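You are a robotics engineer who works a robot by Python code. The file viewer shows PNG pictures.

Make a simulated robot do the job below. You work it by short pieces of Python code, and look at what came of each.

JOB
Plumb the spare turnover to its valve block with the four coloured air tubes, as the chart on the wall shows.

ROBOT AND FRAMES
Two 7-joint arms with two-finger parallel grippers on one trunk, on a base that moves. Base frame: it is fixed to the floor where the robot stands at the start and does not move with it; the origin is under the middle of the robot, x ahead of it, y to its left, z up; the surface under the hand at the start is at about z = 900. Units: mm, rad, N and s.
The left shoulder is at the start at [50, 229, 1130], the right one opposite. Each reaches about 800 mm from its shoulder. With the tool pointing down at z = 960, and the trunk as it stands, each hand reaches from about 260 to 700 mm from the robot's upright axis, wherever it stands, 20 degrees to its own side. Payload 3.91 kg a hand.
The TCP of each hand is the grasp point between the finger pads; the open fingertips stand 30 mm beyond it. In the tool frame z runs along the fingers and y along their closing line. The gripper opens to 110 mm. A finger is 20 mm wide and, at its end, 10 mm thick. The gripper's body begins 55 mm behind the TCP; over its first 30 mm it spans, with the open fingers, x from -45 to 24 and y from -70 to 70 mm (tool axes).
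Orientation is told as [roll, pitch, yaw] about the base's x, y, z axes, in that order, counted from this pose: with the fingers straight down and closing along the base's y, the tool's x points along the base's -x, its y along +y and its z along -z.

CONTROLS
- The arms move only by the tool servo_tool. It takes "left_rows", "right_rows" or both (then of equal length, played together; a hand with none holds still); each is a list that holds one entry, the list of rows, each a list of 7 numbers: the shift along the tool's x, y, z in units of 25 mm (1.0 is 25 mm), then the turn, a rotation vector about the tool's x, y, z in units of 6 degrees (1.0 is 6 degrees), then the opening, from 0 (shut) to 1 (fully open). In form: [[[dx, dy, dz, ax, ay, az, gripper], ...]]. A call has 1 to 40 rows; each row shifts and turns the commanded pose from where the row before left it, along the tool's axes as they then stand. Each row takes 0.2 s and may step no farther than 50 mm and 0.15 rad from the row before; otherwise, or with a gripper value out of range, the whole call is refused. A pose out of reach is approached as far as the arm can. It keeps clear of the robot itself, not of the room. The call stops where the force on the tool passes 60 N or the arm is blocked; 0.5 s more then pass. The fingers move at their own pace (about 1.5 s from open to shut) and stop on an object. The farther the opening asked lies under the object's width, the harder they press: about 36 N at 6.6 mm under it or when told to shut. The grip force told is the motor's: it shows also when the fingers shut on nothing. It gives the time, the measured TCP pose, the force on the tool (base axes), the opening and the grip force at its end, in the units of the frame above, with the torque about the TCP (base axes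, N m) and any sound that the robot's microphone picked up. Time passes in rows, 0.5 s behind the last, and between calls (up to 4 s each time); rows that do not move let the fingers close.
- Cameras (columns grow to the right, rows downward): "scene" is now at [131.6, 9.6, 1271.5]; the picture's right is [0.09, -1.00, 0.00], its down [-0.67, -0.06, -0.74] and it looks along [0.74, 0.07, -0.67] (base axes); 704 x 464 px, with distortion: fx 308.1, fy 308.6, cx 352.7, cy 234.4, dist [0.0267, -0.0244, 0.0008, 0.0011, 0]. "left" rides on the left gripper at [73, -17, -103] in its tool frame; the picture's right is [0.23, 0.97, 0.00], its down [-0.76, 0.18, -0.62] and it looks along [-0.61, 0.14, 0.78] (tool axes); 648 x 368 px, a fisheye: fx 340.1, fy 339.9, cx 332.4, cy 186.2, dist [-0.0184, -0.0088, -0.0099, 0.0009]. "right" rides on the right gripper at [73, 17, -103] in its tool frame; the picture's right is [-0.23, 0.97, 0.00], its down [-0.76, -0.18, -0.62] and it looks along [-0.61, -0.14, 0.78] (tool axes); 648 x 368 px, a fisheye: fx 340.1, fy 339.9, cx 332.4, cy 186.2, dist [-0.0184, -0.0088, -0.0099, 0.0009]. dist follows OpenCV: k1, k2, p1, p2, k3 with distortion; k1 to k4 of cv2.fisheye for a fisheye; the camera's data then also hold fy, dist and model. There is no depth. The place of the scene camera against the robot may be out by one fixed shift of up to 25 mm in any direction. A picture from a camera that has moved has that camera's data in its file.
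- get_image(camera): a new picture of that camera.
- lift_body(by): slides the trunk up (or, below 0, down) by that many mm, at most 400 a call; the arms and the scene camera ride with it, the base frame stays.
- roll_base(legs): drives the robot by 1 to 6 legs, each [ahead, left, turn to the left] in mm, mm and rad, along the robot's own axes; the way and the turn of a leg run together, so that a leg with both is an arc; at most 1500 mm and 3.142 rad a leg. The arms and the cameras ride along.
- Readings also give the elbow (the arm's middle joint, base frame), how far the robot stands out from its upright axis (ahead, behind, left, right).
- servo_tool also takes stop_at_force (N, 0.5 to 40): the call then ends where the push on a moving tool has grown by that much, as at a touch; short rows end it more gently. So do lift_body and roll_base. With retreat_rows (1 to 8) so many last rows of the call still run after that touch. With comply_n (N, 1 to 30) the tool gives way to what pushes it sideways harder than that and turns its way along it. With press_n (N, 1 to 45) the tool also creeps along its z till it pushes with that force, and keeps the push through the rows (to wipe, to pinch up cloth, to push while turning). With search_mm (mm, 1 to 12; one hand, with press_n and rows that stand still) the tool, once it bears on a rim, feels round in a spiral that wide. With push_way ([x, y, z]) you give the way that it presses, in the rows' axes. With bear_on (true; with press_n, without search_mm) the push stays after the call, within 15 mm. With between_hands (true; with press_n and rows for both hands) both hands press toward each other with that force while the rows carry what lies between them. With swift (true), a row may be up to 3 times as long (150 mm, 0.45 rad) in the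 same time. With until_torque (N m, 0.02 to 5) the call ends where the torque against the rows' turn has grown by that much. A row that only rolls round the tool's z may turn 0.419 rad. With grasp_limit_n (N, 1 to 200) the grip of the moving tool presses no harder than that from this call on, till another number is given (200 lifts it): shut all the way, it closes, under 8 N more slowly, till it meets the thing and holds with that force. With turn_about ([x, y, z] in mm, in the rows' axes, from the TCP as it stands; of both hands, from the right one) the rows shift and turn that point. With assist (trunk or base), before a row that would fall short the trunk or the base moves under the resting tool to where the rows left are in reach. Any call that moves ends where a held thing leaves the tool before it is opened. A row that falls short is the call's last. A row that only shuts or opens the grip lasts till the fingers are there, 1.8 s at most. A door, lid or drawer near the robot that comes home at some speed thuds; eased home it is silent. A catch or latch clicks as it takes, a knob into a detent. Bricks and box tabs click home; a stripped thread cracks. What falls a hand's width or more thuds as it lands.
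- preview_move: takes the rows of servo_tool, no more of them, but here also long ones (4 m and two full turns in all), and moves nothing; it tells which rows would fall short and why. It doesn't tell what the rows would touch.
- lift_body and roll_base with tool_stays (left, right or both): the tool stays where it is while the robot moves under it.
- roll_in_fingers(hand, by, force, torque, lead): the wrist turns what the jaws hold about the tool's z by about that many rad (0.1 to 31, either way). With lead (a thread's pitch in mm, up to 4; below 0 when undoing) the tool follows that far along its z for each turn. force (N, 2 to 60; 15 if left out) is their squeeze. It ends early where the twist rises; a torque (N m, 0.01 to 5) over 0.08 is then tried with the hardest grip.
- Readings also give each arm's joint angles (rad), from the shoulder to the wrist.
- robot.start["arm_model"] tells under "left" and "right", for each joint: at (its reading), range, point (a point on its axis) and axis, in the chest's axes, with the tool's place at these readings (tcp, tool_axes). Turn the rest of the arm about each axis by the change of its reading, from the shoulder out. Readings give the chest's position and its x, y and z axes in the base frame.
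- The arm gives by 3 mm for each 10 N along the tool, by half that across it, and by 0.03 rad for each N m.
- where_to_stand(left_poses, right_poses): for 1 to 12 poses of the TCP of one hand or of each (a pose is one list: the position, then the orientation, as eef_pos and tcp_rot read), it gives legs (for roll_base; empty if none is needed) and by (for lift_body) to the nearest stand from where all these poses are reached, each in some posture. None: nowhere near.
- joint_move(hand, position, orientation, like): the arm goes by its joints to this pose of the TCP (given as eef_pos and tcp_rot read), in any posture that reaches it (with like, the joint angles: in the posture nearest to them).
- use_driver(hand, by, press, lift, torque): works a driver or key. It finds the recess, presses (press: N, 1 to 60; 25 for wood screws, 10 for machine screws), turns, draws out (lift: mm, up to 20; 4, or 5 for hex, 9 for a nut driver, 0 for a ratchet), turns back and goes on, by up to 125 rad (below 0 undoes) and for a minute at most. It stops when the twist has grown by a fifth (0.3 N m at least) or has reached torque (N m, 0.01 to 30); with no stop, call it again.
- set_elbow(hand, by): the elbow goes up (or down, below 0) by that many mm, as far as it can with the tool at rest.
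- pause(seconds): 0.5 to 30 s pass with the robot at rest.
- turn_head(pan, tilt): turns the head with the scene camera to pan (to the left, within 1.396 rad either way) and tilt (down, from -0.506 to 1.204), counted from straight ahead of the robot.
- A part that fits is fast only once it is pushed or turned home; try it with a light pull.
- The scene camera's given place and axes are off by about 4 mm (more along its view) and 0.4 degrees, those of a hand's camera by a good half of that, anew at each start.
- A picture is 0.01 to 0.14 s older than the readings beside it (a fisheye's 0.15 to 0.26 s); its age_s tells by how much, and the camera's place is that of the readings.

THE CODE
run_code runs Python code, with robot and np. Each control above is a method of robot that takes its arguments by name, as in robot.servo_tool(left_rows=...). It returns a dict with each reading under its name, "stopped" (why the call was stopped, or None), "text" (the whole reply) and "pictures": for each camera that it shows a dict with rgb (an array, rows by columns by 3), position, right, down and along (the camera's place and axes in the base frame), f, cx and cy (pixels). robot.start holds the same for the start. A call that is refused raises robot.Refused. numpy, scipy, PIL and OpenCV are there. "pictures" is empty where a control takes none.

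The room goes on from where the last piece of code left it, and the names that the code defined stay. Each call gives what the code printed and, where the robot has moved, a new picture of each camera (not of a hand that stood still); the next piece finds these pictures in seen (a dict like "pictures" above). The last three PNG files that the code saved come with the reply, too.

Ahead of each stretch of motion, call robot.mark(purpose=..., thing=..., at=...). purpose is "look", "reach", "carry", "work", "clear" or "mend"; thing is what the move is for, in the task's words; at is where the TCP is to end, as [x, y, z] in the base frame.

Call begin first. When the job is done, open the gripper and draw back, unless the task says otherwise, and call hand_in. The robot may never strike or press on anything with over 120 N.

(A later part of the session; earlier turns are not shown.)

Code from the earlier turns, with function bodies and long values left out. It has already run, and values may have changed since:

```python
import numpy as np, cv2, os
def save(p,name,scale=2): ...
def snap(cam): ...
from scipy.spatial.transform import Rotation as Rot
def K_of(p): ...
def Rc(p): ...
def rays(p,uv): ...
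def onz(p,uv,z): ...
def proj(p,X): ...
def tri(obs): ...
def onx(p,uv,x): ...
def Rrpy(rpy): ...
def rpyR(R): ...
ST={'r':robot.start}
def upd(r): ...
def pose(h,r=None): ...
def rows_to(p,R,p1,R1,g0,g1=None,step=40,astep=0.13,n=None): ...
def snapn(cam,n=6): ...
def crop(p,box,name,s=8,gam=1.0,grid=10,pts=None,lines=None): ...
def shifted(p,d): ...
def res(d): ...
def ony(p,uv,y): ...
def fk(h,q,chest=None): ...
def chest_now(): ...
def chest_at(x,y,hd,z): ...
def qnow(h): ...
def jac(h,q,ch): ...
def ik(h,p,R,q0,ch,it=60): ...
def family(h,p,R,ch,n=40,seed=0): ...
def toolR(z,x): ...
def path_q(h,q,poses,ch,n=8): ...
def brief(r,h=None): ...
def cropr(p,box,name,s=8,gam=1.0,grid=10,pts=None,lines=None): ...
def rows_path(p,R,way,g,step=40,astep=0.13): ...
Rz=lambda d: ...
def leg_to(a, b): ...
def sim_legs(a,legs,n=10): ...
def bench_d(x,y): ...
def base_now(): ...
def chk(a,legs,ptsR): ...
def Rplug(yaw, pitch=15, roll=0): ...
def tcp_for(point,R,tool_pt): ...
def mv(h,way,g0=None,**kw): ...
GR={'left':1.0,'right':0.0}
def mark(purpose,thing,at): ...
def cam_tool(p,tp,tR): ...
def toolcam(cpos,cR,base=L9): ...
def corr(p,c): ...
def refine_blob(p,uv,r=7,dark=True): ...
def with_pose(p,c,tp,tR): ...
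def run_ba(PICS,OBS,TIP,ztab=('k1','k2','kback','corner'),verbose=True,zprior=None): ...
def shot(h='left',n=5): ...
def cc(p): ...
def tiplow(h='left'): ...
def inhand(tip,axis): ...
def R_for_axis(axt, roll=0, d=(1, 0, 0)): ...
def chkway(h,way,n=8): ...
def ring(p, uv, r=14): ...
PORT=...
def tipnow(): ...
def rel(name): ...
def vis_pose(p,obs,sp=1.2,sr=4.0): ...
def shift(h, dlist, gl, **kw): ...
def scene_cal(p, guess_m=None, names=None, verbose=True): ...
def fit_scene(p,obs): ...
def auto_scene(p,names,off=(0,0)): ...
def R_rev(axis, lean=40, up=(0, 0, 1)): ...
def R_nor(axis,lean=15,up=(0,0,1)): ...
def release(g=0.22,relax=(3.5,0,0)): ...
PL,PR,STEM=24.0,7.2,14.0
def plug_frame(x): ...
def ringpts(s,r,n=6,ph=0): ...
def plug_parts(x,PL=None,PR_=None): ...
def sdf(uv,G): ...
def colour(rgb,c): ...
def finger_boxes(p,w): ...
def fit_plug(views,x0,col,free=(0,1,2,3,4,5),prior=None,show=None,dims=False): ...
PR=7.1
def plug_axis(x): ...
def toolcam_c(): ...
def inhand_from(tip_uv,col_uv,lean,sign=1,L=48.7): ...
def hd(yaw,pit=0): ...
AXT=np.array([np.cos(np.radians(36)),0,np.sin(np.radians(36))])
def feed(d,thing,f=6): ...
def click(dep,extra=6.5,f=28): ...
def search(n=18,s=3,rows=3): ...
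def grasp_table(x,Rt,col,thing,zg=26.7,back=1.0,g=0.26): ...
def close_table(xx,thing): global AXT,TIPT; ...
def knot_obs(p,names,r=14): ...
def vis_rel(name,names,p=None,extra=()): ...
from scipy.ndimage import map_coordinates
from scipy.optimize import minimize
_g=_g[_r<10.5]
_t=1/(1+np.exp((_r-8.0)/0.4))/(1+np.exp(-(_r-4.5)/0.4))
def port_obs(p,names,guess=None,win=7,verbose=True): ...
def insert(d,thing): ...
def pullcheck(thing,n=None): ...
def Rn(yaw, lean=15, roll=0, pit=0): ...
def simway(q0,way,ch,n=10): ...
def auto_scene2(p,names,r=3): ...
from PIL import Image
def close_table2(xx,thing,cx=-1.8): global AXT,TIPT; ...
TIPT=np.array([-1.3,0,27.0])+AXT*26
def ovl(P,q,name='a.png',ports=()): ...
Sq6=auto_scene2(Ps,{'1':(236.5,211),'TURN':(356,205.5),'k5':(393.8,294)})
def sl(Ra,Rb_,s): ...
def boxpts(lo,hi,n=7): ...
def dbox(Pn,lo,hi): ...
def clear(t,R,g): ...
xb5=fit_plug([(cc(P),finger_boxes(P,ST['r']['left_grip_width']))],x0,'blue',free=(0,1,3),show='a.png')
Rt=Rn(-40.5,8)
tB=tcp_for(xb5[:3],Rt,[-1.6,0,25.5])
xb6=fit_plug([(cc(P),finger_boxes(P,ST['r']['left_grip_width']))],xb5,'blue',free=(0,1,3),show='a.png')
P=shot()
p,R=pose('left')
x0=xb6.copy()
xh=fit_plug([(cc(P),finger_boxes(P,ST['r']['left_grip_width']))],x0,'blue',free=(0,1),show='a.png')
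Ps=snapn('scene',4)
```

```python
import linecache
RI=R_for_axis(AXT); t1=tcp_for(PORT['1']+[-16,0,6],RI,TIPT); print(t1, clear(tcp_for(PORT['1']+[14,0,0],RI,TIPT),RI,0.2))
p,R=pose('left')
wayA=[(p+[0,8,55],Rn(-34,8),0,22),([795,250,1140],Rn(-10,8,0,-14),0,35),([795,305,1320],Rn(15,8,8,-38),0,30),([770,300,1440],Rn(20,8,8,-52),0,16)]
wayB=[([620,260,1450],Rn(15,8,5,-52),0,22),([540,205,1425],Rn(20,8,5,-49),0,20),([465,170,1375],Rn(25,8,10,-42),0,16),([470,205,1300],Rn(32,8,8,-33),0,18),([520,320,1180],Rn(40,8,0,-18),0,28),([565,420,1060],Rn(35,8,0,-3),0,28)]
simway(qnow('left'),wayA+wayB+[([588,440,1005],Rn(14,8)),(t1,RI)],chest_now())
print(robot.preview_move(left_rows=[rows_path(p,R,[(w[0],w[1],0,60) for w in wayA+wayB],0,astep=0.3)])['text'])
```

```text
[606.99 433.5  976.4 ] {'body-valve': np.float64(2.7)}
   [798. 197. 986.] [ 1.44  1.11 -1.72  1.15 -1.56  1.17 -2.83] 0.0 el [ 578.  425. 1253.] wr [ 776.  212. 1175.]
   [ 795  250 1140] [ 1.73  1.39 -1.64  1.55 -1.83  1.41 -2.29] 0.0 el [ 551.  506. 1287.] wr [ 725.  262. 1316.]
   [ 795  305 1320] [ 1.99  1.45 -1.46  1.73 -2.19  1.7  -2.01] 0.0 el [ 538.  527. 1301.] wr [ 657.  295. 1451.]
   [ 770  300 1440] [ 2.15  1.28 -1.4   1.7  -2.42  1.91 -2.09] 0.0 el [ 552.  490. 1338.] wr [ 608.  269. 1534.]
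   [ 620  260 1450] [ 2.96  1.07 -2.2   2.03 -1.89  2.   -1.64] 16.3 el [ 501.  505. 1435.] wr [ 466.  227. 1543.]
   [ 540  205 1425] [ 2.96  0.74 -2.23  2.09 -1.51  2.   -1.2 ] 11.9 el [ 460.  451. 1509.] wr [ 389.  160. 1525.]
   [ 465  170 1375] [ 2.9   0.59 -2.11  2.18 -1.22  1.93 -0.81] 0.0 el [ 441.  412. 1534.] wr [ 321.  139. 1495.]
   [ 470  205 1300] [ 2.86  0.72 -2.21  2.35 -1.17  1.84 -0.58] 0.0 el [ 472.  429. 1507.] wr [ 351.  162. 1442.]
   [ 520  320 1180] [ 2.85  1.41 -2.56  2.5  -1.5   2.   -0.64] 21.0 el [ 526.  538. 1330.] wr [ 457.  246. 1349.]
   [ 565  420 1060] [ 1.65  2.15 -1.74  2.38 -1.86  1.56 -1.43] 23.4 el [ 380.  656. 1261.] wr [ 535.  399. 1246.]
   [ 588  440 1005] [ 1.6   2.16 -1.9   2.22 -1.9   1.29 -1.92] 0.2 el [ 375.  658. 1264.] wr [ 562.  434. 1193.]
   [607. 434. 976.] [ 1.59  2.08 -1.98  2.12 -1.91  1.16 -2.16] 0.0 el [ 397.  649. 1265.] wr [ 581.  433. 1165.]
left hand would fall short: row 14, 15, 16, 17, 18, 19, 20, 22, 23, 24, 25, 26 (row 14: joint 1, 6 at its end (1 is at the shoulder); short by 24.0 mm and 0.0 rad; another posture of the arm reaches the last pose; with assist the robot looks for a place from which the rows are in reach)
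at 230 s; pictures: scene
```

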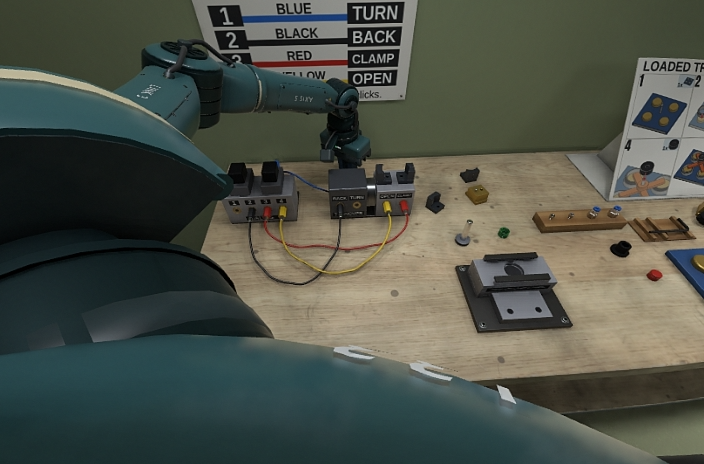

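```python
wayA=[(p+[0,8,55],Rn(-34,8),0,22),([795,250,1140],Rn(-14,8,0,-14),0,35),([790,305,1320],Rn(0,8,8,-38),0,30),([765,295,1440],Rn(0,8,8,-52),0,16)]
wayB=[([625,250,1448],Rn(-3,8,8,-52),0,22),([545,190,1425],Rn(3,8,8,-49),0,20),([470,145,1375],Rn(12,8,10,-42),0,16),([490,185,1300],Rn(20,8,10,-33),0,18),([548,295,1180],Rn(25,8,8,-15),0,28),([580,400,1060],Rn(22,8,3,-2),0,28)]
simway(qnow('left'),wayA+wayB+[([593,430,1005],Rn(10,8)),(t1,RI)],chest_now())
print(robot.preview_move(left_rows=[rows_path(p,R,[(w[0],w[1],0,60) for w in wayA+wayB+[([593,430,1005],Rn(10,8)),(t1,RI)]],0,astep=0.3)])['text'])
```

```text
[798. 197. 986.] [ 1.44  1.11 -1.72  1.15 -1.56  1.17 -2.83] 0.0 el [ 578.  425. 1253.] wr [ 776.  212. 1175.]
   [ 795  250 1140] [ 1.73  1.4  -1.63  1.55 -1.81  1.39 -2.37] 0.0 el [ 549.  509. 1286.] wr [ 726.  267. 1316.]
   [ 790  305 1320] [ 1.99  1.55 -1.42  1.76 -2.05  1.56 -2.25] 0.0 el [ 524.  549. 1290.] wr [ 654.  331. 1451.]
   [ 765  295 1440] [ 2.14  1.41 -1.3   1.76 -2.2   1.7  -2.31] 0.0 el [ 540.  521. 1318.] wr [ 602.  321. 1534.]
   [ 625  250 1448] [ 2.41  1.3  -1.43  2.11 -1.99  2.   -1.98] 0.0 el [ 539.  507. 1354.] wr [ 463.  285. 1542.]
   [ 545  190 1425] [ 2.77  0.98 -1.88  2.19 -1.68  2.   -1.45] 0.1 el [ 510.  470. 1448.] wr [ 386.  208. 1527.]
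   [ 470  145 1375] [ 2.69  0.69 -1.87  2.2  -1.39  1.98 -0.94] 0.0 el [ 488.  398. 1499.] wr [ 323.  147. 1495.]
   [ 490  185 1300] [ 2.63  0.88 -1.97  2.37 -1.39  1.93 -0.75] 0.0 el [ 519.  430. 1456.] wr [ 363.  174. 1441.]
   [ 548  295 1180] [ 2.5   1.67 -2.09  2.5  -1.71  1.97 -1.11] 7.8 el [ 508.  568. 1258.] wr [ 475.  285. 1355.]
   [ 580  400 1060] [ 2.3   2.25 -2.09  2.34 -2.    1.84 -1.79] 0.8 el [ 379.  627. 1148.] wr [ 546.  397. 1247.]
   [ 593  430 1005] [ 2.21  2.31 -2.17  2.21 -2.08  1.67 -2.14] 0.1 el [ 357.  636. 1150.] wr [ 567.  425. 1193.]
   [607. 434. 976.] [ 2.2   2.3  -2.24  2.12 -2.1   1.54 -2.34] 0.0 el [ 359.  636. 1153.] wr [ 581.  433. 1165.]
left hand would fall short: row 22, 23, 24, 25 (row 22: joint 4 at its end (1 is at the shoulder); short by 20.0 mm and 0.035 rad; another posture of the arm reaches the last pose; with assist the robot looks for a place from which the rows are in reach)
at 230 s; pictures: scene
```

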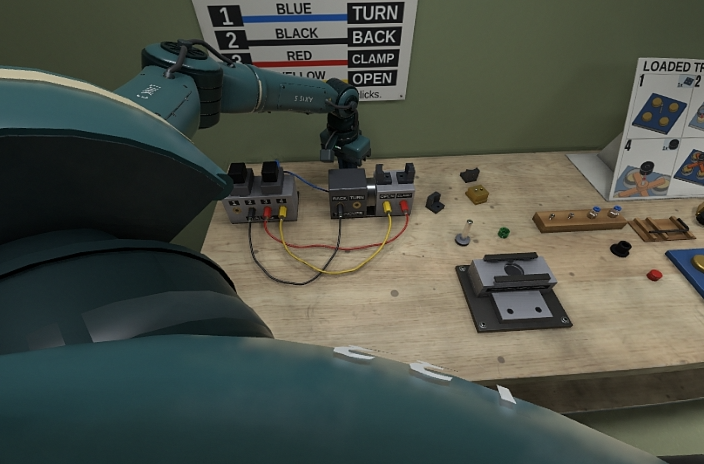

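```python
mark('carry','blue tube',wayA[-1][0])
r=mv('left',wayA)
S23=snapn('scene',2); crop(S23,(200,40,460,240),'b.png',5,0.7,grid=20)
```

```text
left pos [762.9, 297.6, 1438.7] rot [-0.183, -1.046, 0.045] F [0.9, -0.5, 0.2] T [0.01, 0.01, -0.02] w 13.4 gf 36.3
   q [2.051, 1.417, -1.204, 1.778, -2.206, 1.703, -2.316] elbow [543.1, 521.9, 1315.8]
t 234.8 stopped None | left joints allow a turn about the tool's z of: [0.698, -5.236] | robot x, y, heading: [69.8, 253.3, -0.857] | stands out: [516.0, 295.0, 591.0, 523.0] | chest position: [69.6, 251.0, 1276.9]
at 235 s; pictures: scene, left, b.png
```

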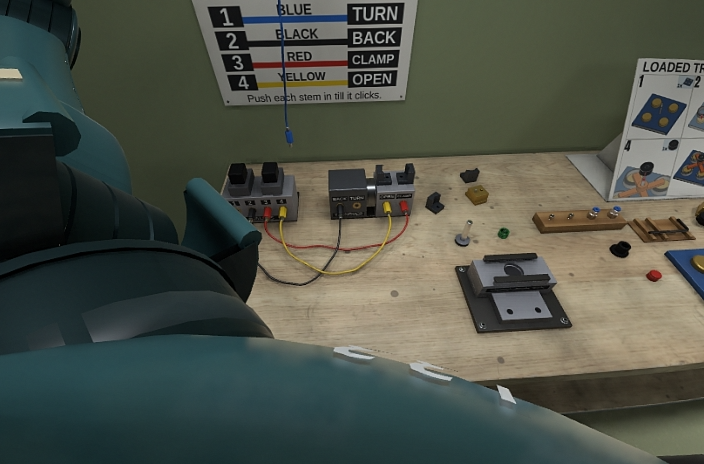

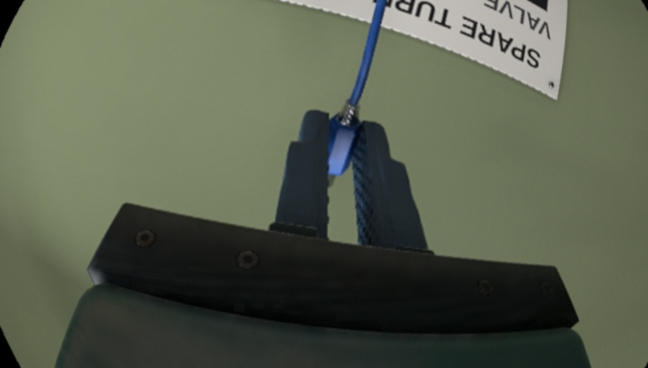

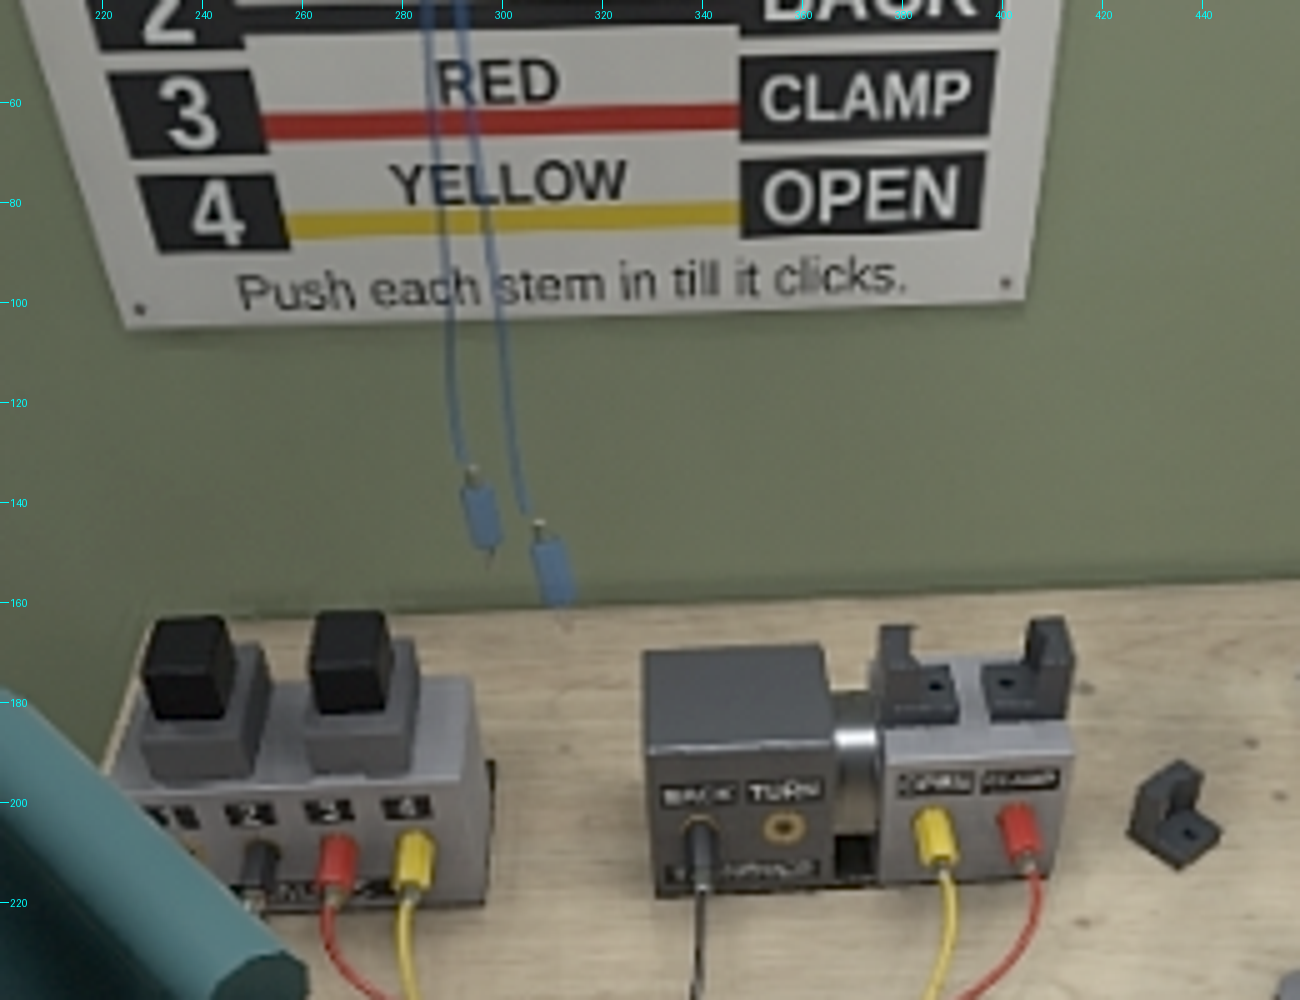

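```python
print(onx(Sq6,[(297,152),(313,165)],750), onx(Sq6,[(297,152)],775), onx(Sq6,[(313,165)],720))
def smooth_rows(h,way,g,win=5,astep=0.13):
    p,R=pose(h); rows=rows_path(p,R,way,g,astep=astep); Ps_=[p.copy()]; Rs=[R.copy()]; Gs=[g]
    for w in rows:
        p=p+R@np.array(w[:3])*25; R=R@Rot.from_rotvec(np.radians(np.array(w[3:6])*6)).as_matrix(); Ps_.append(p); Rs.append(R); Gs.append(w[6])
    n=len(Ps_); out=[]; p,R=pose(h)
    for i in range(1,n+win-1):
        idx=np.clip(np.arange(i-win+1,i+1),0,n-1)
        p1=np.mean([Ps_[j] for j in idx],0); R1=Rot.from_matrix([Rs[j] for j in idx]).mean().as_matrix(); g1=Gs[min(i,n-1)]
        out.append([float(x) for x in R.T@(p1-p)/25]+[float(x) for x in np.degrees(Rot.from_matrix(R.T@R1).as_rotvec())/6]+[float(g1)]); p,R=p1,R1
    return out
wayB=[([625,255,1440],Rn(-3,8,8,-52),0,24),([545,195,1415],Rn(3,8,8,-49),0,22),([468,145,1365],Rn(12,8,10,-42),0,20),([485,175,1295],Rn(20,8,10,-30),0,20),([560,285,1180],Rn(27,8,6,-8),0,32),([585,395,1065],Rn(24,8,2,0),0,32),([590,425,1020],Rn(14,8),0,28)]
rows=smooth_rows('left',wayB,0,6); print(len(rows))
print(robot.preview_move(left_rows=[rows])['text'])
```

```text
[[ 750.    302.98 1021.64]
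 [ 750.    272.13  986.89]] [[ 775.    306.6  1005.09]] [[ 720.    269.39 1008.55]]
41
Traceback (most recent call last):
  File "code121", line 15, in <module>
    print(robot.preview_move(left_rows=[rows])['text'])
          ~~~~~~~~~~~~~~~~~~^^^^^^^^^^^^^^^^^^
Refused: the rows must be a list of 1 to 40 entries
at 235 s; pictures: none, as the robot has not moved
```

```python
wayB=[([625,255,1436],Rn(-3,8,8,-52),0,28),([540,190,1402],Rn(3,8,8,-48),0,24),([460,140,1345],Rn(12,8,10,-38),0,21),([480,170,1278],Rn(20,8,10,-26),0,20),([565,285,1170],Rn(27,8,6,-6),0,36),([587,395,1065],Rn(24,8,2,0),0,39),([590,425,1020],Rn(14,8),0,28)]
rows=smooth_rows('left',wayB,0,5); print(len(rows))
tx=robot.preview_move(left_rows=[rows])['text']; print(tx)
if tx.startswith('every'):
    mark('carry','blue tube to valve port 1',t1)
    r=upd(robot.servo_tool(left_rows=[rows])); brief(r,'left')
    S24=snapn('scene',3); crop(S24,(200,120,600,400),'b.png',3.4,0.7,grid=20)
```

```text
36
every row is in reach
left pos [591.0, 425.9, 1021.6] rot [0.0, -0.139, 0.245] F [0.5, 0.2, 0.2] T [0.02, 0.01, -0.03] w 13.4 gf 36.3
   q [1.927, 2.187, -2.004, 2.238, -1.944, 1.538, -1.95] elbow [373.7, 650.3, 1208.3]
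t 247.7 stopped None | left joints allow a turn about the tool's z of: [1.047, -5.236] | robot x, y, heading: [69.8, 253.3, -0.857] | stands out: [516.0, 295.0, 557.0, 524.0] | chest position: [68.9, 253.6, 1274.1]
at 248 s; pictures: scene, left, b.png
```

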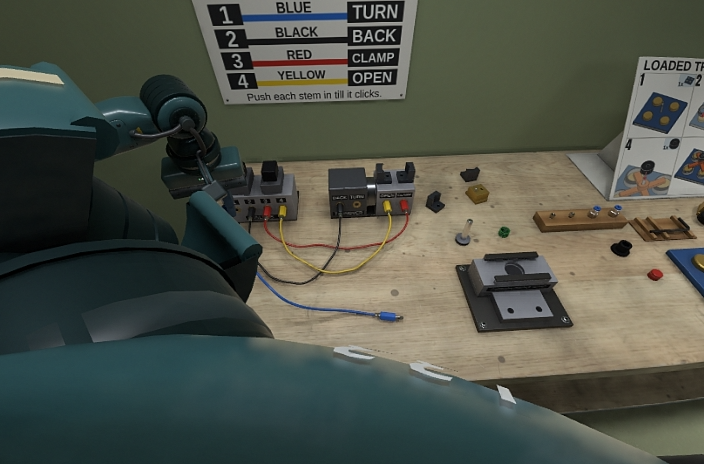

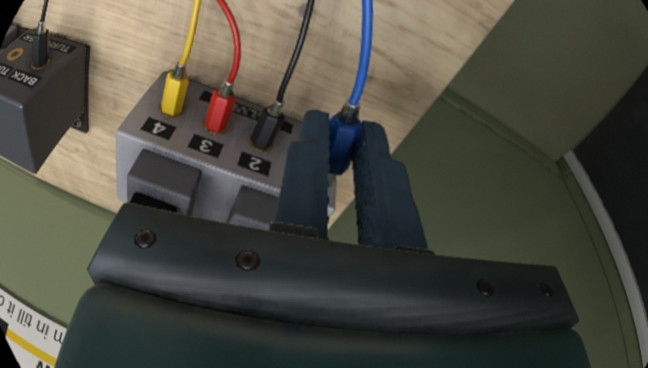

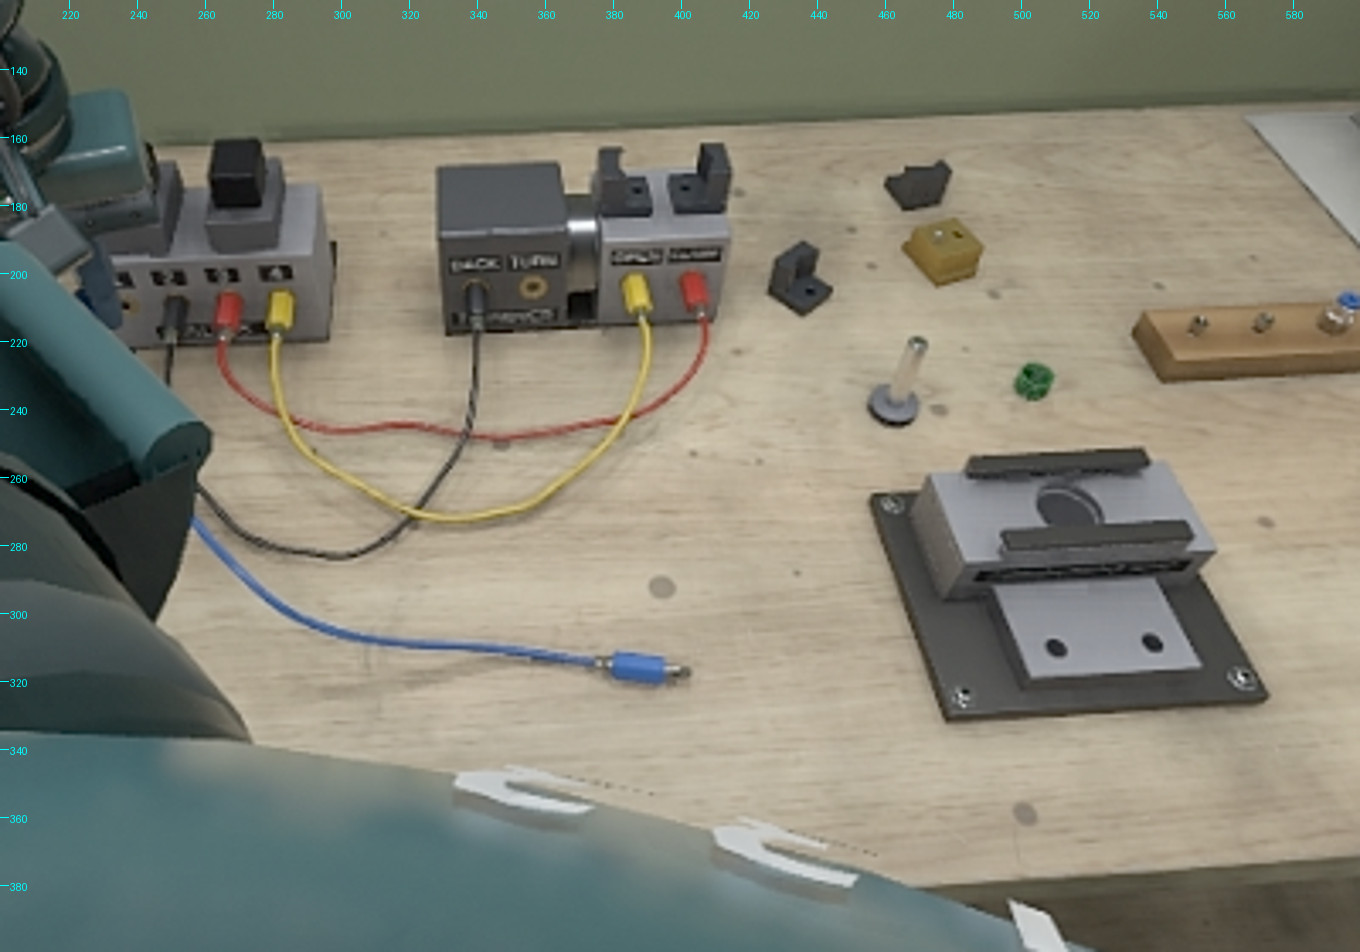

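```python
PQ=shot()
t1=tcp_for(PORT['1']+[-13,-1.5,5],RI,TIPT)
mark('carry','blue tube to valve port 1',t1)
r=mv('left',[(t1+[-6,0,10],RI,0,18),(t1,RI,0,8)])
rel('1')
P=shot(); Image.fromarray(P['rgb']).resize((1296,736),Image.LANCZOS).save('l.png')
ovl(P,cc(P),ports=['1'])
print(proj(cc(P),[PORT[k] for k in ('TURN','4','3','2','1')]))
```

```text
left pos [611.0, 433.2, 975.0] rot [0.006, -0.138, 0.004] F [0.1, 0.5, 0.1] T [0.04, -0.03, 0.0] w 13.4 gf 35.9
   q [1.908, 2.15, -2.152, 2.108, -1.995, 1.333, -2.225] elbow [382.8, 648.0, 1213.9]
t 249.2 stopped None | left joints allow a turn about the tool's z of: [0.873, -5.585] | robot x, y, heading: [69.8, 253.3, -0.857] | stands out: [516.0, 295.0, 575.0, 523.0] | chest position: [68.4, 251.9, 1276.4]
tip-port [-12.02   0.01   4.57] axis [ 1.    0.01 -0.  ]
[[ -7.61 132.38]
 [151.69 162.65]
 [204.83 172.38]
 [263.   182.84]
 [322.38 193.31]]
at 249 s; pictures: scene, left, l.png, a.png
```

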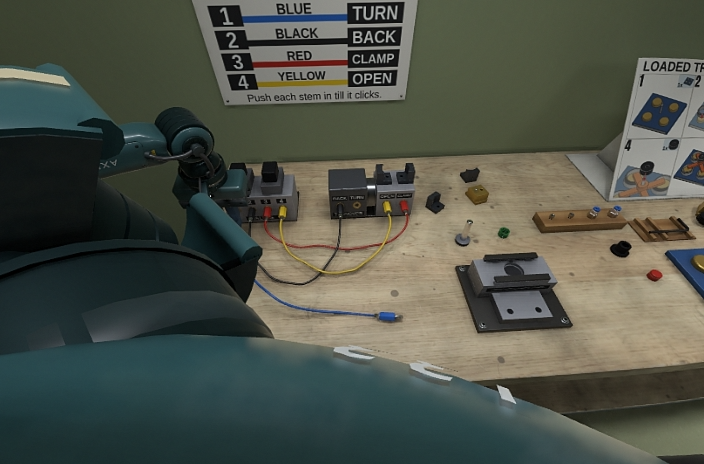

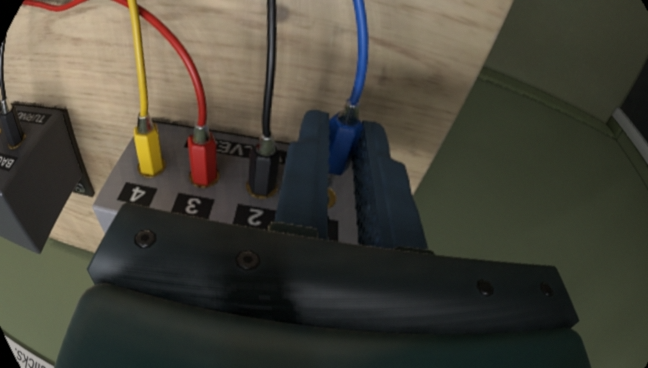

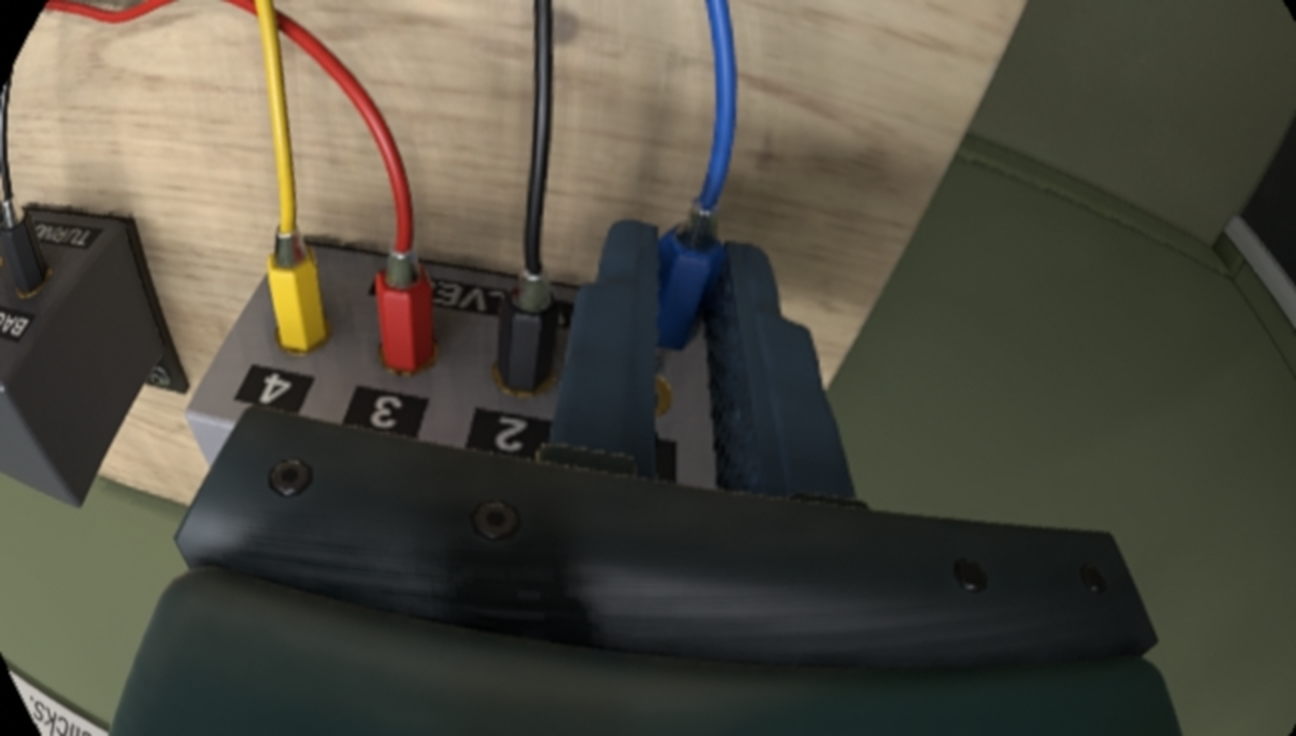

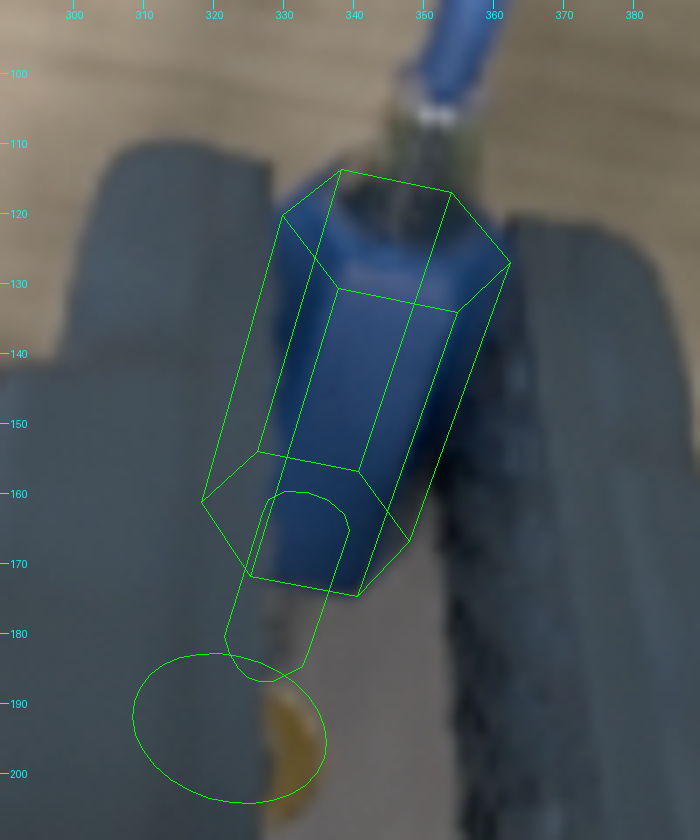

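```python
def part_ring(p,n,umin=328.6,win=6,extra=None):
    q=cc(p); a=p['rgb'].astype(float); Y=(a[...,0]+a[...,1])/2-a[...,2]
    gg=np.array([(y,z) for y in np.arange(-11,11.1,0.4) for z in np.arange(-11,11.1,0.4)]); rr=np.hypot(*gg.T); gg=gg[rr<11]; rr=rr[rr<11]
    r0=np.hypot(*_g.T); o=np.argsort(r0); tt=np.interp(rr,r0[o],np.asarray(_t,float)[o])
    U=proj(q,PORT[n]+np.c_[np.zeros(len(gg)),gg]); c=proj(q,[PORT[n]])[0]
    pp,RR=pose('left'); b,s,cl=plug_parts(np.r_[pp+RR@(TIPT-AXT*26),0,0,0],PL,PR); us=proj(q,s)
    def sc(sh):
        V=U+sh; m=(V[:,0]>umin)&(sdf(us,V)>0.5)
        v=map_coordinates(Y,[V[m,1],V[m,0]],order=1,mode='nearest'); return -np.corrcoef(v,tt[m])[0,1] if m.sum()>60 and tt[m].std()>1e-6 else 0
    G=[(i,j) for i in range(-win,win+1) for j in range(-win,win+1)]; s0=min(G,key=lambda s_:sc(np.array(s_,float)))
    m=minimize(sc,np.array(s0,float),method='Nelder-Mead',options={'xatol':0.02,'initial_simplex':np.array(s0,float)+np.array([[0,0],[.5,0],[0,.5]])})
    print('ring',n,np.round(c+m.x,1),'shift',m.x.round(1),'corr',round(-m.fun,2)); return (PORT[n],c+m.x)
def plug_obs(p,n,col,show=None):
    q=cc(p); c=PORT[n]-[12,0,0]; best=None
    x=fit_plug([(q,[])],np.r_[c,0,0,0.0],col,free=(1,2,5),show=show)
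    u=proj(q,[x[:3]])[0]; print('  ',n,'shift',(u-proj(q,[c])[0]).round(1)); return (c,u)
o1=part_ring(P,'1'); o3=plug_obs(P,'3','red','a.png'); o4=plug_obs(P,'4','yellow','b.png')
for ob in ([o1],[o3,o4],[o1,o3,o4]):
    q=vis_pose(P,ob,sp=1.5,sr=3.0); print(q['tp']+q['tR']@TIPT-PORT['1'])
```

```text
ring 1 [321.  195.6] shift [-1.4  2.3] corr 0.98
plug [643.5  369.86 948.02] yaw,pitch,roll [ 0.  0. -7.] cost 94.0 
   3 shift [-1.7  4.3]
plug [643.5  339.63 948.73] yaw,pitch,roll [ 0.  0. 10.] cost 125.6 
   4 shift [-0.2  5.4]
pose fix [-0.91  0.49 -0.9   0.06  0.23  0.08] res 0.04
[-12.93   0.51   3.67]
pose fix [-3.51  0.97  0.11  0.51  0.15 -1.3 ] res 0.62
[-15.53   0.94   4.68]
pose fix [-2.06  0.7  -0.29  3.44 -0.12 -9.05] res 0.73
[-14.07   0.5    4.28]
at 249 s; pictures: a.png, b.png
```

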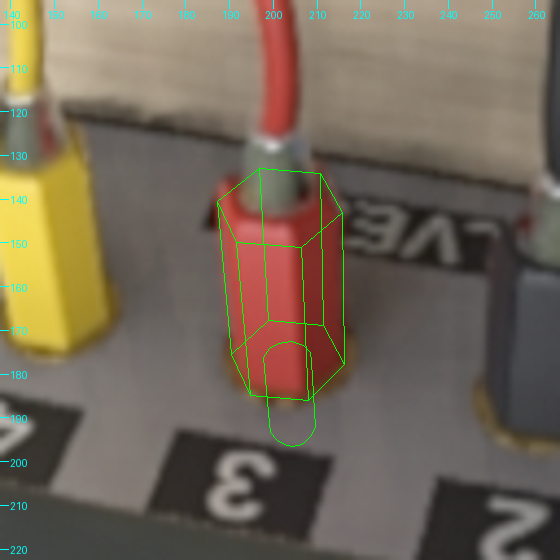

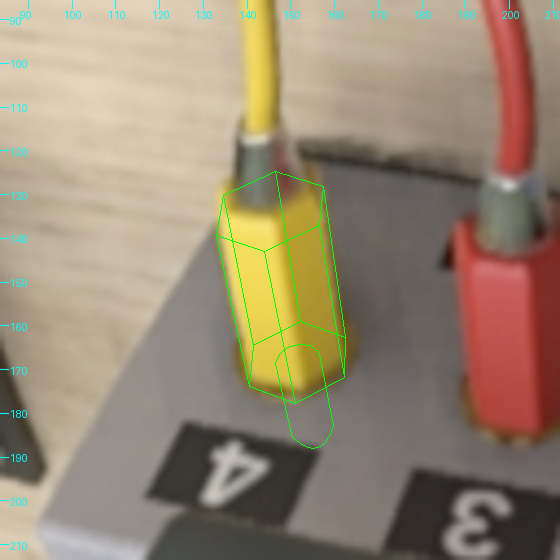

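```python
q=vis_pose(P,[o1],sp=1.5,sr=3.0); d=q['tp']+q['tR']@TIPT-PORT['1']
p,R=pose('left'); tg=p+np.array([-4.5,0,0])-d
mark('carry','blue tube to valve port 1',tg)
r=mv('left',[(tg,R,0,5)]); rel('1')
P=shot(); o1=part_ring(P,'1'); q=vis_pose(P,[o1],sp=1.5,sr=3.0); d=q['tp']+q['tR']@TIPT-PORT['1']; print(d)
ovl(P,q,ports=['1'])
```

```text
pose fix [-0.91  0.49 -0.9   0.06  0.23  0.08] res 0.04
left pos [619.5, 431.4, 971.3] rot [0.005, -0.14, 0.004] F [0.7, -0.6, -0.5] T [-0.02, 0.0, 0.02] w 13.4 gf 35.7
   q [1.913, 2.126, -2.164, 2.077, -1.99, 1.318, -2.229] elbow [389.9, 647.0, 1215.5]
t 249.9 stopped None | left joints allow a turn about the tool's z of: [0.873, -5.585] | robot x, y, heading: [69.8, 253.3, -0.857] | stands out: [516.0, 295.0, 580.0, 523.0] | chest position: [68.6, 251.8, 1276.4]
tip-port [-3.47 -1.82  0.94] axis [1.   0.01 0.  ]
ring 1 [324.5 190.8] shift [-4.6  2.6] corr 0.97
pose fix [-1.35  2.02 -1.03  0.12  0.23  0.18] res 0.05
[-4.82  0.21 -0.1 ]
at 250 s; pictures: scene, left, a.png
```

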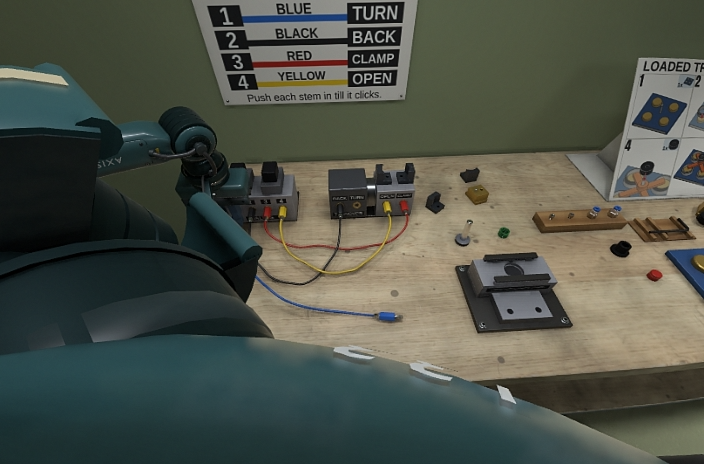

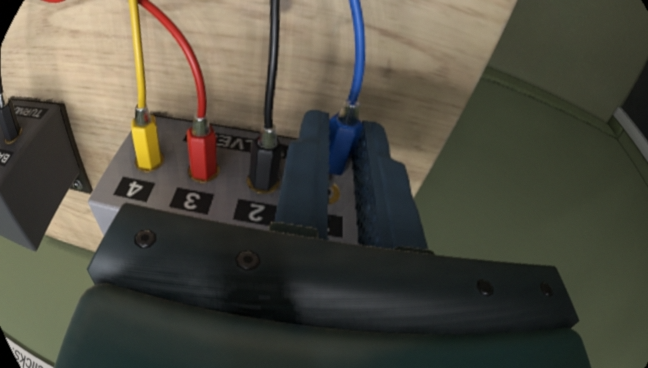

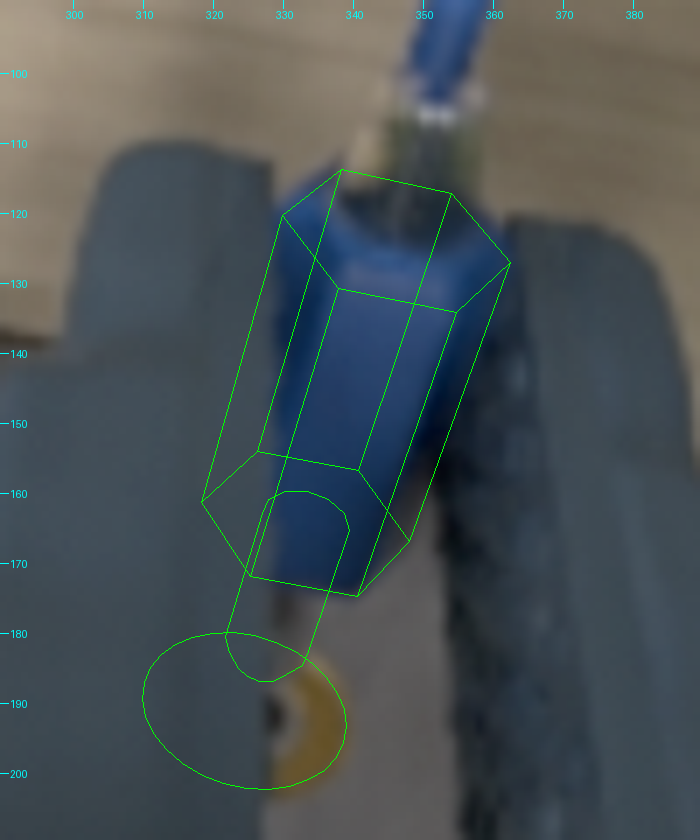

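```python
ok=insert(d,'blue tube into port 1')
rel('1')
```

```text
left pos [633.7, 432.7, 969.7] rot [0.005, -0.124, 0.004] F [-8.3, -0.6, -3.9] T [-0.02, 0.3, -0.01] w 13.4 gf 36.0
   q [1.944, 2.082, -2.185, 2.004, -1.957, 1.319, -2.258] elbow [404.0, 640.6, 1217.5]
t 252.6 stopped None | left joints allow a turn about the tool's z of: [0.698, -5.585] | robot x, y, heading: [69.7, 253.3, -0.855] | stands out: [515.0, 295.0, 593.0, 524.0] | chest position: [68.7, 251.9, 1276.9]
depth 9.4
left pos [639.5, 432.1, 969.4] rot [0.007, -0.116, 0.003] F [-18.3, -0.9, -1.6] T [-0.05, 0.41, -0.01] w 13.4 gf 35.6
   q [1.946, 2.059, -2.187, 1.972, -1.936, 1.314, -2.274] elbow [408.8, 639.3, 1219.5]
t 254.6 stopped None | left joints allow a turn about the tool's z of: [0.698, -5.585] | robot x, y, heading: [69.7, 253.3, -0.855] | stands out: [515.0, 295.0, 598.0, 525.0] | chest position: [67.0, 252.1, 1276.6] | heard: snap
depth 15.2
click True
left pos [637.5, 432.0, 968.3] rot [0.002, -0.151, -0.001] F [10.0, -1.7, -4.4] T [-0.04, -0.12, -0.02] w 13.4 gf 36.0
   q [1.943, 2.093, -2.18, 2.016, -1.981, 1.304, -2.257] elbow [400.0, 641.8, 1213.8]
t 255.9 stopped None | left joints allow a turn about the tool's z of: [0.698, -5.585] | robot x, y, heading: [69.9, 253.3, -0.857] | stands out: [516.0, 295.0, 595.0, 522.0] | chest position: [71.8, 252.4, 1275.9]
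tip-port [14.82 -1.47 -1.71] axis [ 1.   -0.    0.01]
at 256 s; pictures: scene, left
```

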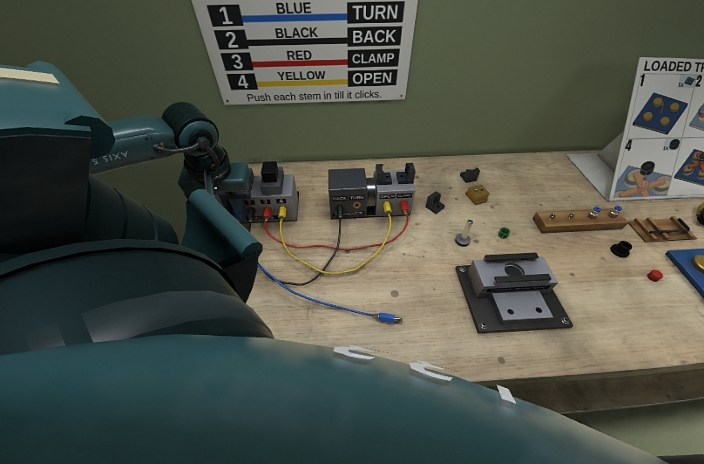

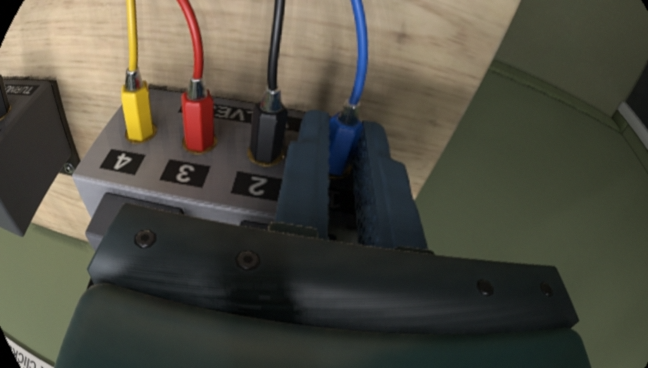

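```python
Ps=snapn('scene',6)
Sq7=auto_scene2(Ps,{'TURN':(356.3,205),'k5':(394.3,293.3)})
a_,b_=onz(Sq7,[(378.5,316.5),(394.5,319.5)],906); c=(a_+b_)/2; c[2]=905.9; yaw=np.arctan2(*(b_-a_)[[1,0]])
xy=fit_plug([(Sq7,[])],np.r_[c,yaw,0,0],'blue',free=(0,1,3),show='a.png')
yw=np.degrees(xy[3]); Rt=Rn(yw)
t=tcp_for(xy[:3],Rt,[-1.5,0,26.7]); print(t)
p,R=pose('left')
way=[(p+[-10,0,42],R,.19,15),([570,290,1010],Rn(yw*0.25),.22,40),([480,190,995],Rn(yw*0.65),.26,40),(t+[0,0,30],Rt,.26,30)]
simway(qnow('left'),way+[(t,Rt)],chest_now())
print(robot.preview_move(left_rows=[rows_path(p,R,way+[(t,Rt)],0.19)])['text'])
```

```text
scene fix [-4.93  5.21 -3.69 -0.64 -1.01 -0.74] res [0.1 0.1]
plug [415.91 146.01 905.9 ] yaw,pitch,roll [-103.2    0.     0. ] cost 6.8 
[417.81 154.15 931.3 ]
   [ 628.  432. 1010.] [ 1.93  2.14 -2.03  2.1  -1.93  1.44 -2.26] 0.1 el [ 390.  648. 1214.] wr [ 599.  432. 1198.]
   [ 570  290 1010] [ 1.96  1.82 -2.25  2.37 -2.08  1.3  -2.09] 0.0 el [ 473.  603. 1241.] wr [ 526.  311. 1194.]
   [480 190 995] [ 1.88  1.34 -2.35  2.45 -2.12  1.05 -2.23] 0.0 el [ 558.  498. 1287.] wr [ 461.  235. 1179.]
   [418. 154. 961.] [ 1.77  1.05 -2.38  2.4  -2.16  0.85 -2.58] 0.0 el [ 584.  412. 1294.] wr [ 429.  202. 1145.]
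   [418. 154. 931.] [ 1.67  1.01 -2.39  2.34 -2.27  0.81 -2.52] 0.0 el [ 586.  399. 1278.] wr [ 429.  202. 1115.]
every row is in reach
at 256 s; pictures: scene, a.png
```

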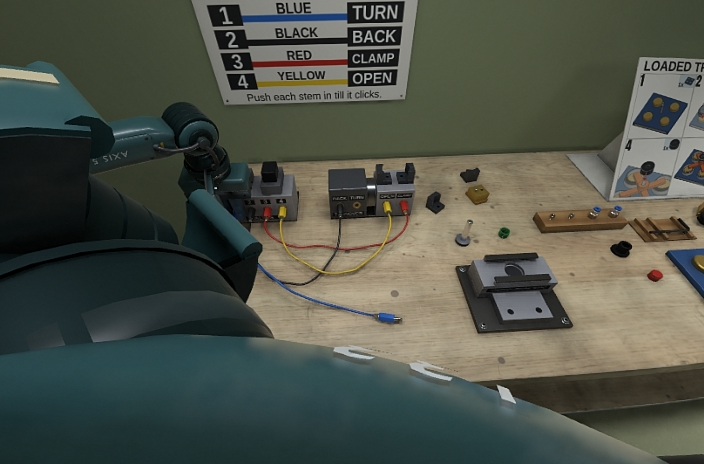

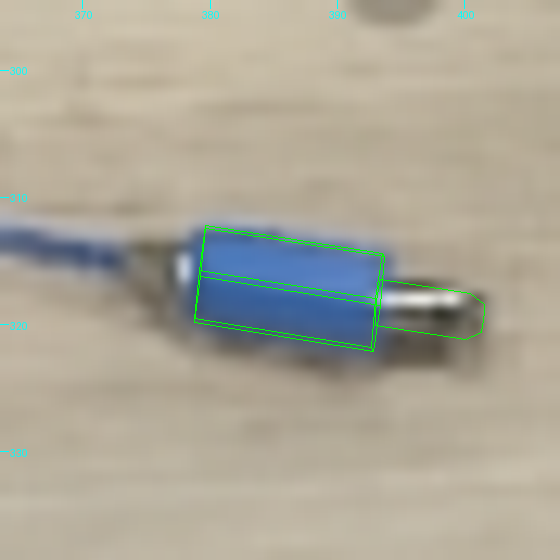

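```python
p,R=pose('left')
mark('clear','blue tube at port 1',p+[-10,0,42])
rows=release(0.19,(4.5,0,0.5))
r=upd(robot.servo_tool(left_rows=[rows])); GR['left']=0.19; brief(r,'left')
p,R=pose('left')
r=mv('left',[(p+[-10,0,42],R,.19,15)])
mark('reach','free end of the blue tube',t+[0,0,30])
r=mv('left',[([570,290,1010],Rn(yw*0.25),.22,40),([480,190,995],Rn(yw*0.65),.26,40),(t+[0,0,30],Rt,.26,30)])
P=shot(); PC1=P; fb=finger_boxes(P,ST['r']['left_grip_width'])
xx=fit_plug([(cc(P),fb)],xy,'blue',free=(0,1,3),show='a.png')
```

```text
left pos [637.3, 433.3, 969.1] rot [0.005, -0.139, 0.001] F [0.3, 0.5, -0.4] T [0.04, -0.01, -0.02] w 20.5 gf 0.1
   q [1.941, 2.084, -2.176, 2.002, -1.963, 1.311, -2.265] elbow [403.3, 642.6, 1216.0]
t 256.7 stopped None | left joints allow a turn about the tool's z of: [0.698, -5.585] | robot x, y, heading: [69.7, 253.3, -0.855] | stands out: [516.0, 295.0, 596.0, 523.0] | chest position: [69.8, 252.1, 1276.9]
left pos [627.0, 434.4, 1011.1] rot [0.005, -0.139, 0.003] F [-0.5, 0.5, 0.6] T [0.04, 0.02, -0.01] w 20.5 gf 0.0
   q [1.927, 2.131, -2.028, 2.084, -1.915, 1.443, -2.278] elbow [389.5, 646.6, 1213.2]
t 257.7 stopped None | left joints allow a turn about the tool's z of: [0.698, -5.585] | robot x, y, heading: [69.8, 253.3, -0.857] | stands out: [516.0, 295.0, 589.0, 524.0] | chest position: [69.6, 252.1, 1276.6]
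left pos [418.2, 152.0, 961.2] rot [0.0, -0.26, -1.804] F [0.1, 0.7, -0.4] T [0.02, 0.0, 0.0] w 28.7 gf 0.1
   q [1.627, 1.114, -2.206, 2.395, -2.136, 0.93, -2.662] elbow [577.5, 429.8, 1270.7]
t 261.3 stopped None | left joints allow a turn about the tool's z of: [0.524, -5.76] | robot x, y, heading: [69.8, 253.3, -0.855] | stands out: [516.0, 295.0, 566.0, 523.0] | chest position: [69.0, 253.4, 1274.2]
plug [413.87 143.44 905.9 ] yaw,pitch,roll [-104.8    0.     0. ] cost 92.1
at 261 s; pictures: scene, left, a.png
```

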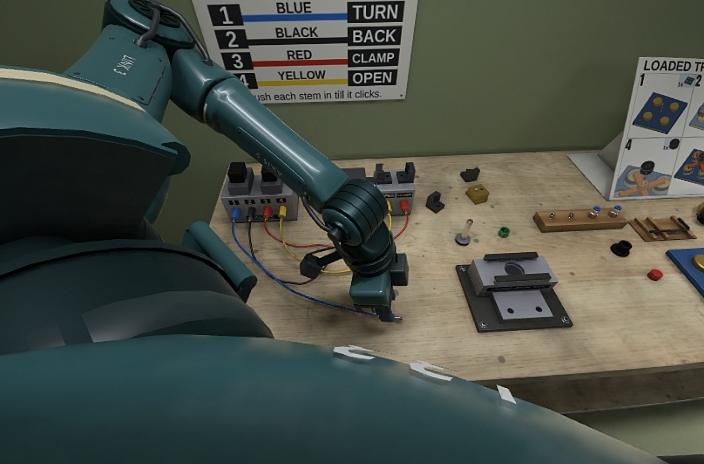

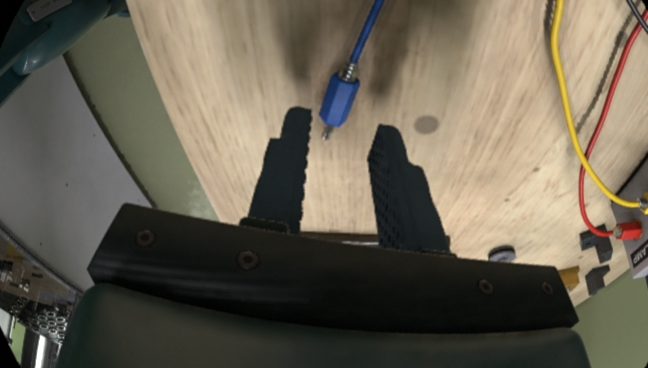

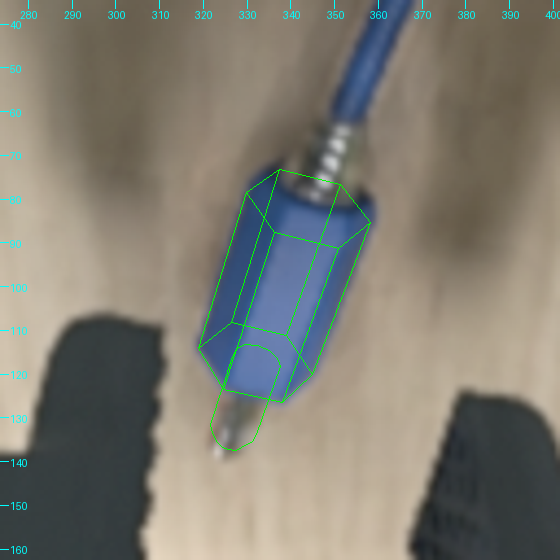

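```python
Rt=Rn(np.degrees(xx[3]))
P,xg=grasp_table(xx,Rt,'blue','free end of the blue tube',26.7,2.0,0.26)
fb=finger_boxes(P,ST['r']['left_grip_width'])
for V in ([(cc(PC1),fb)],[(cc(P),fb)]):
    fit_plug(V,xg,'blue',free=(0,1,3,4,5),show='b.png')
Ps=snapn('scene',4); crop(Ps,(340,285,430,345),'c.png',10,0.7)
```

```text
left pos [415.5, 151.0, 937.6] rot [0.0, -0.261, -1.826] F [0.0, -0.1, 0.5] T [0.0, 0.0, -0.02] w 28.7 gf 0.0
   q [1.555, 1.077, -2.218, 2.349, -2.213, 0.888, -2.648] elbow [580.2, 418.2, 1260.3]
t 262.0 stopped None | left joints allow a turn about the tool's z of: [0.524, -5.934] | robot x, y, heading: [69.8, 253.3, -0.857] | stands out: [516.0, 295.0, 561.0, 524.0] | chest position: [69.0, 253.3, 1274.2]
left pos [414.9, 153.0, 931.4] rot [0.0, -0.261, -1.826] F [0.1, 0.2, 1.2] T [0.04, 0.04, 0.05] w 28.7 gf 0.0
   q [1.536, 1.073, -2.222, 2.339, -2.236, 0.878, -2.641] elbow [578.3, 417.5, 1257.7]
t 264.1 stopped stopped in row 8 (left hand): the force on the tool changed by as much as was asked; the commanded pose now lies on the row's line, as far along as the tool got | left joints allow a turn about the tool's z of: [0.524, -5.934] | robot x, y, heading: [69.8, 253.3, -0.857] | stands out: [516.0, 295.0, 561.0, 524.0] | chest position: [68.9, 253.3, 1274.2] | stopped in row 8 (left hand): the force on the tool changed by as much as was asked; the commanded pose now lies on the row's line, as far along as the tool got
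tip z 899.8
plug [412.63 143.02 905.9 ] yaw,pitch,roll [-105.    0.    0.] cost 140.8 
centre in tool [-3.3   0.33 27.28] axis [-0.97 -0.01  0.26]
plug [414.08 144.28 905.9 ] yaw,pitch,roll [-106.6   -9.2    4.9] cost 32.4 
plug [412.91 143.98 905.9 ] yaw,pitch,roll [-107.    -8.     3.5] cost 48.7
at 264 s; pictures: scene, left, a.png, b.png, c.png
```

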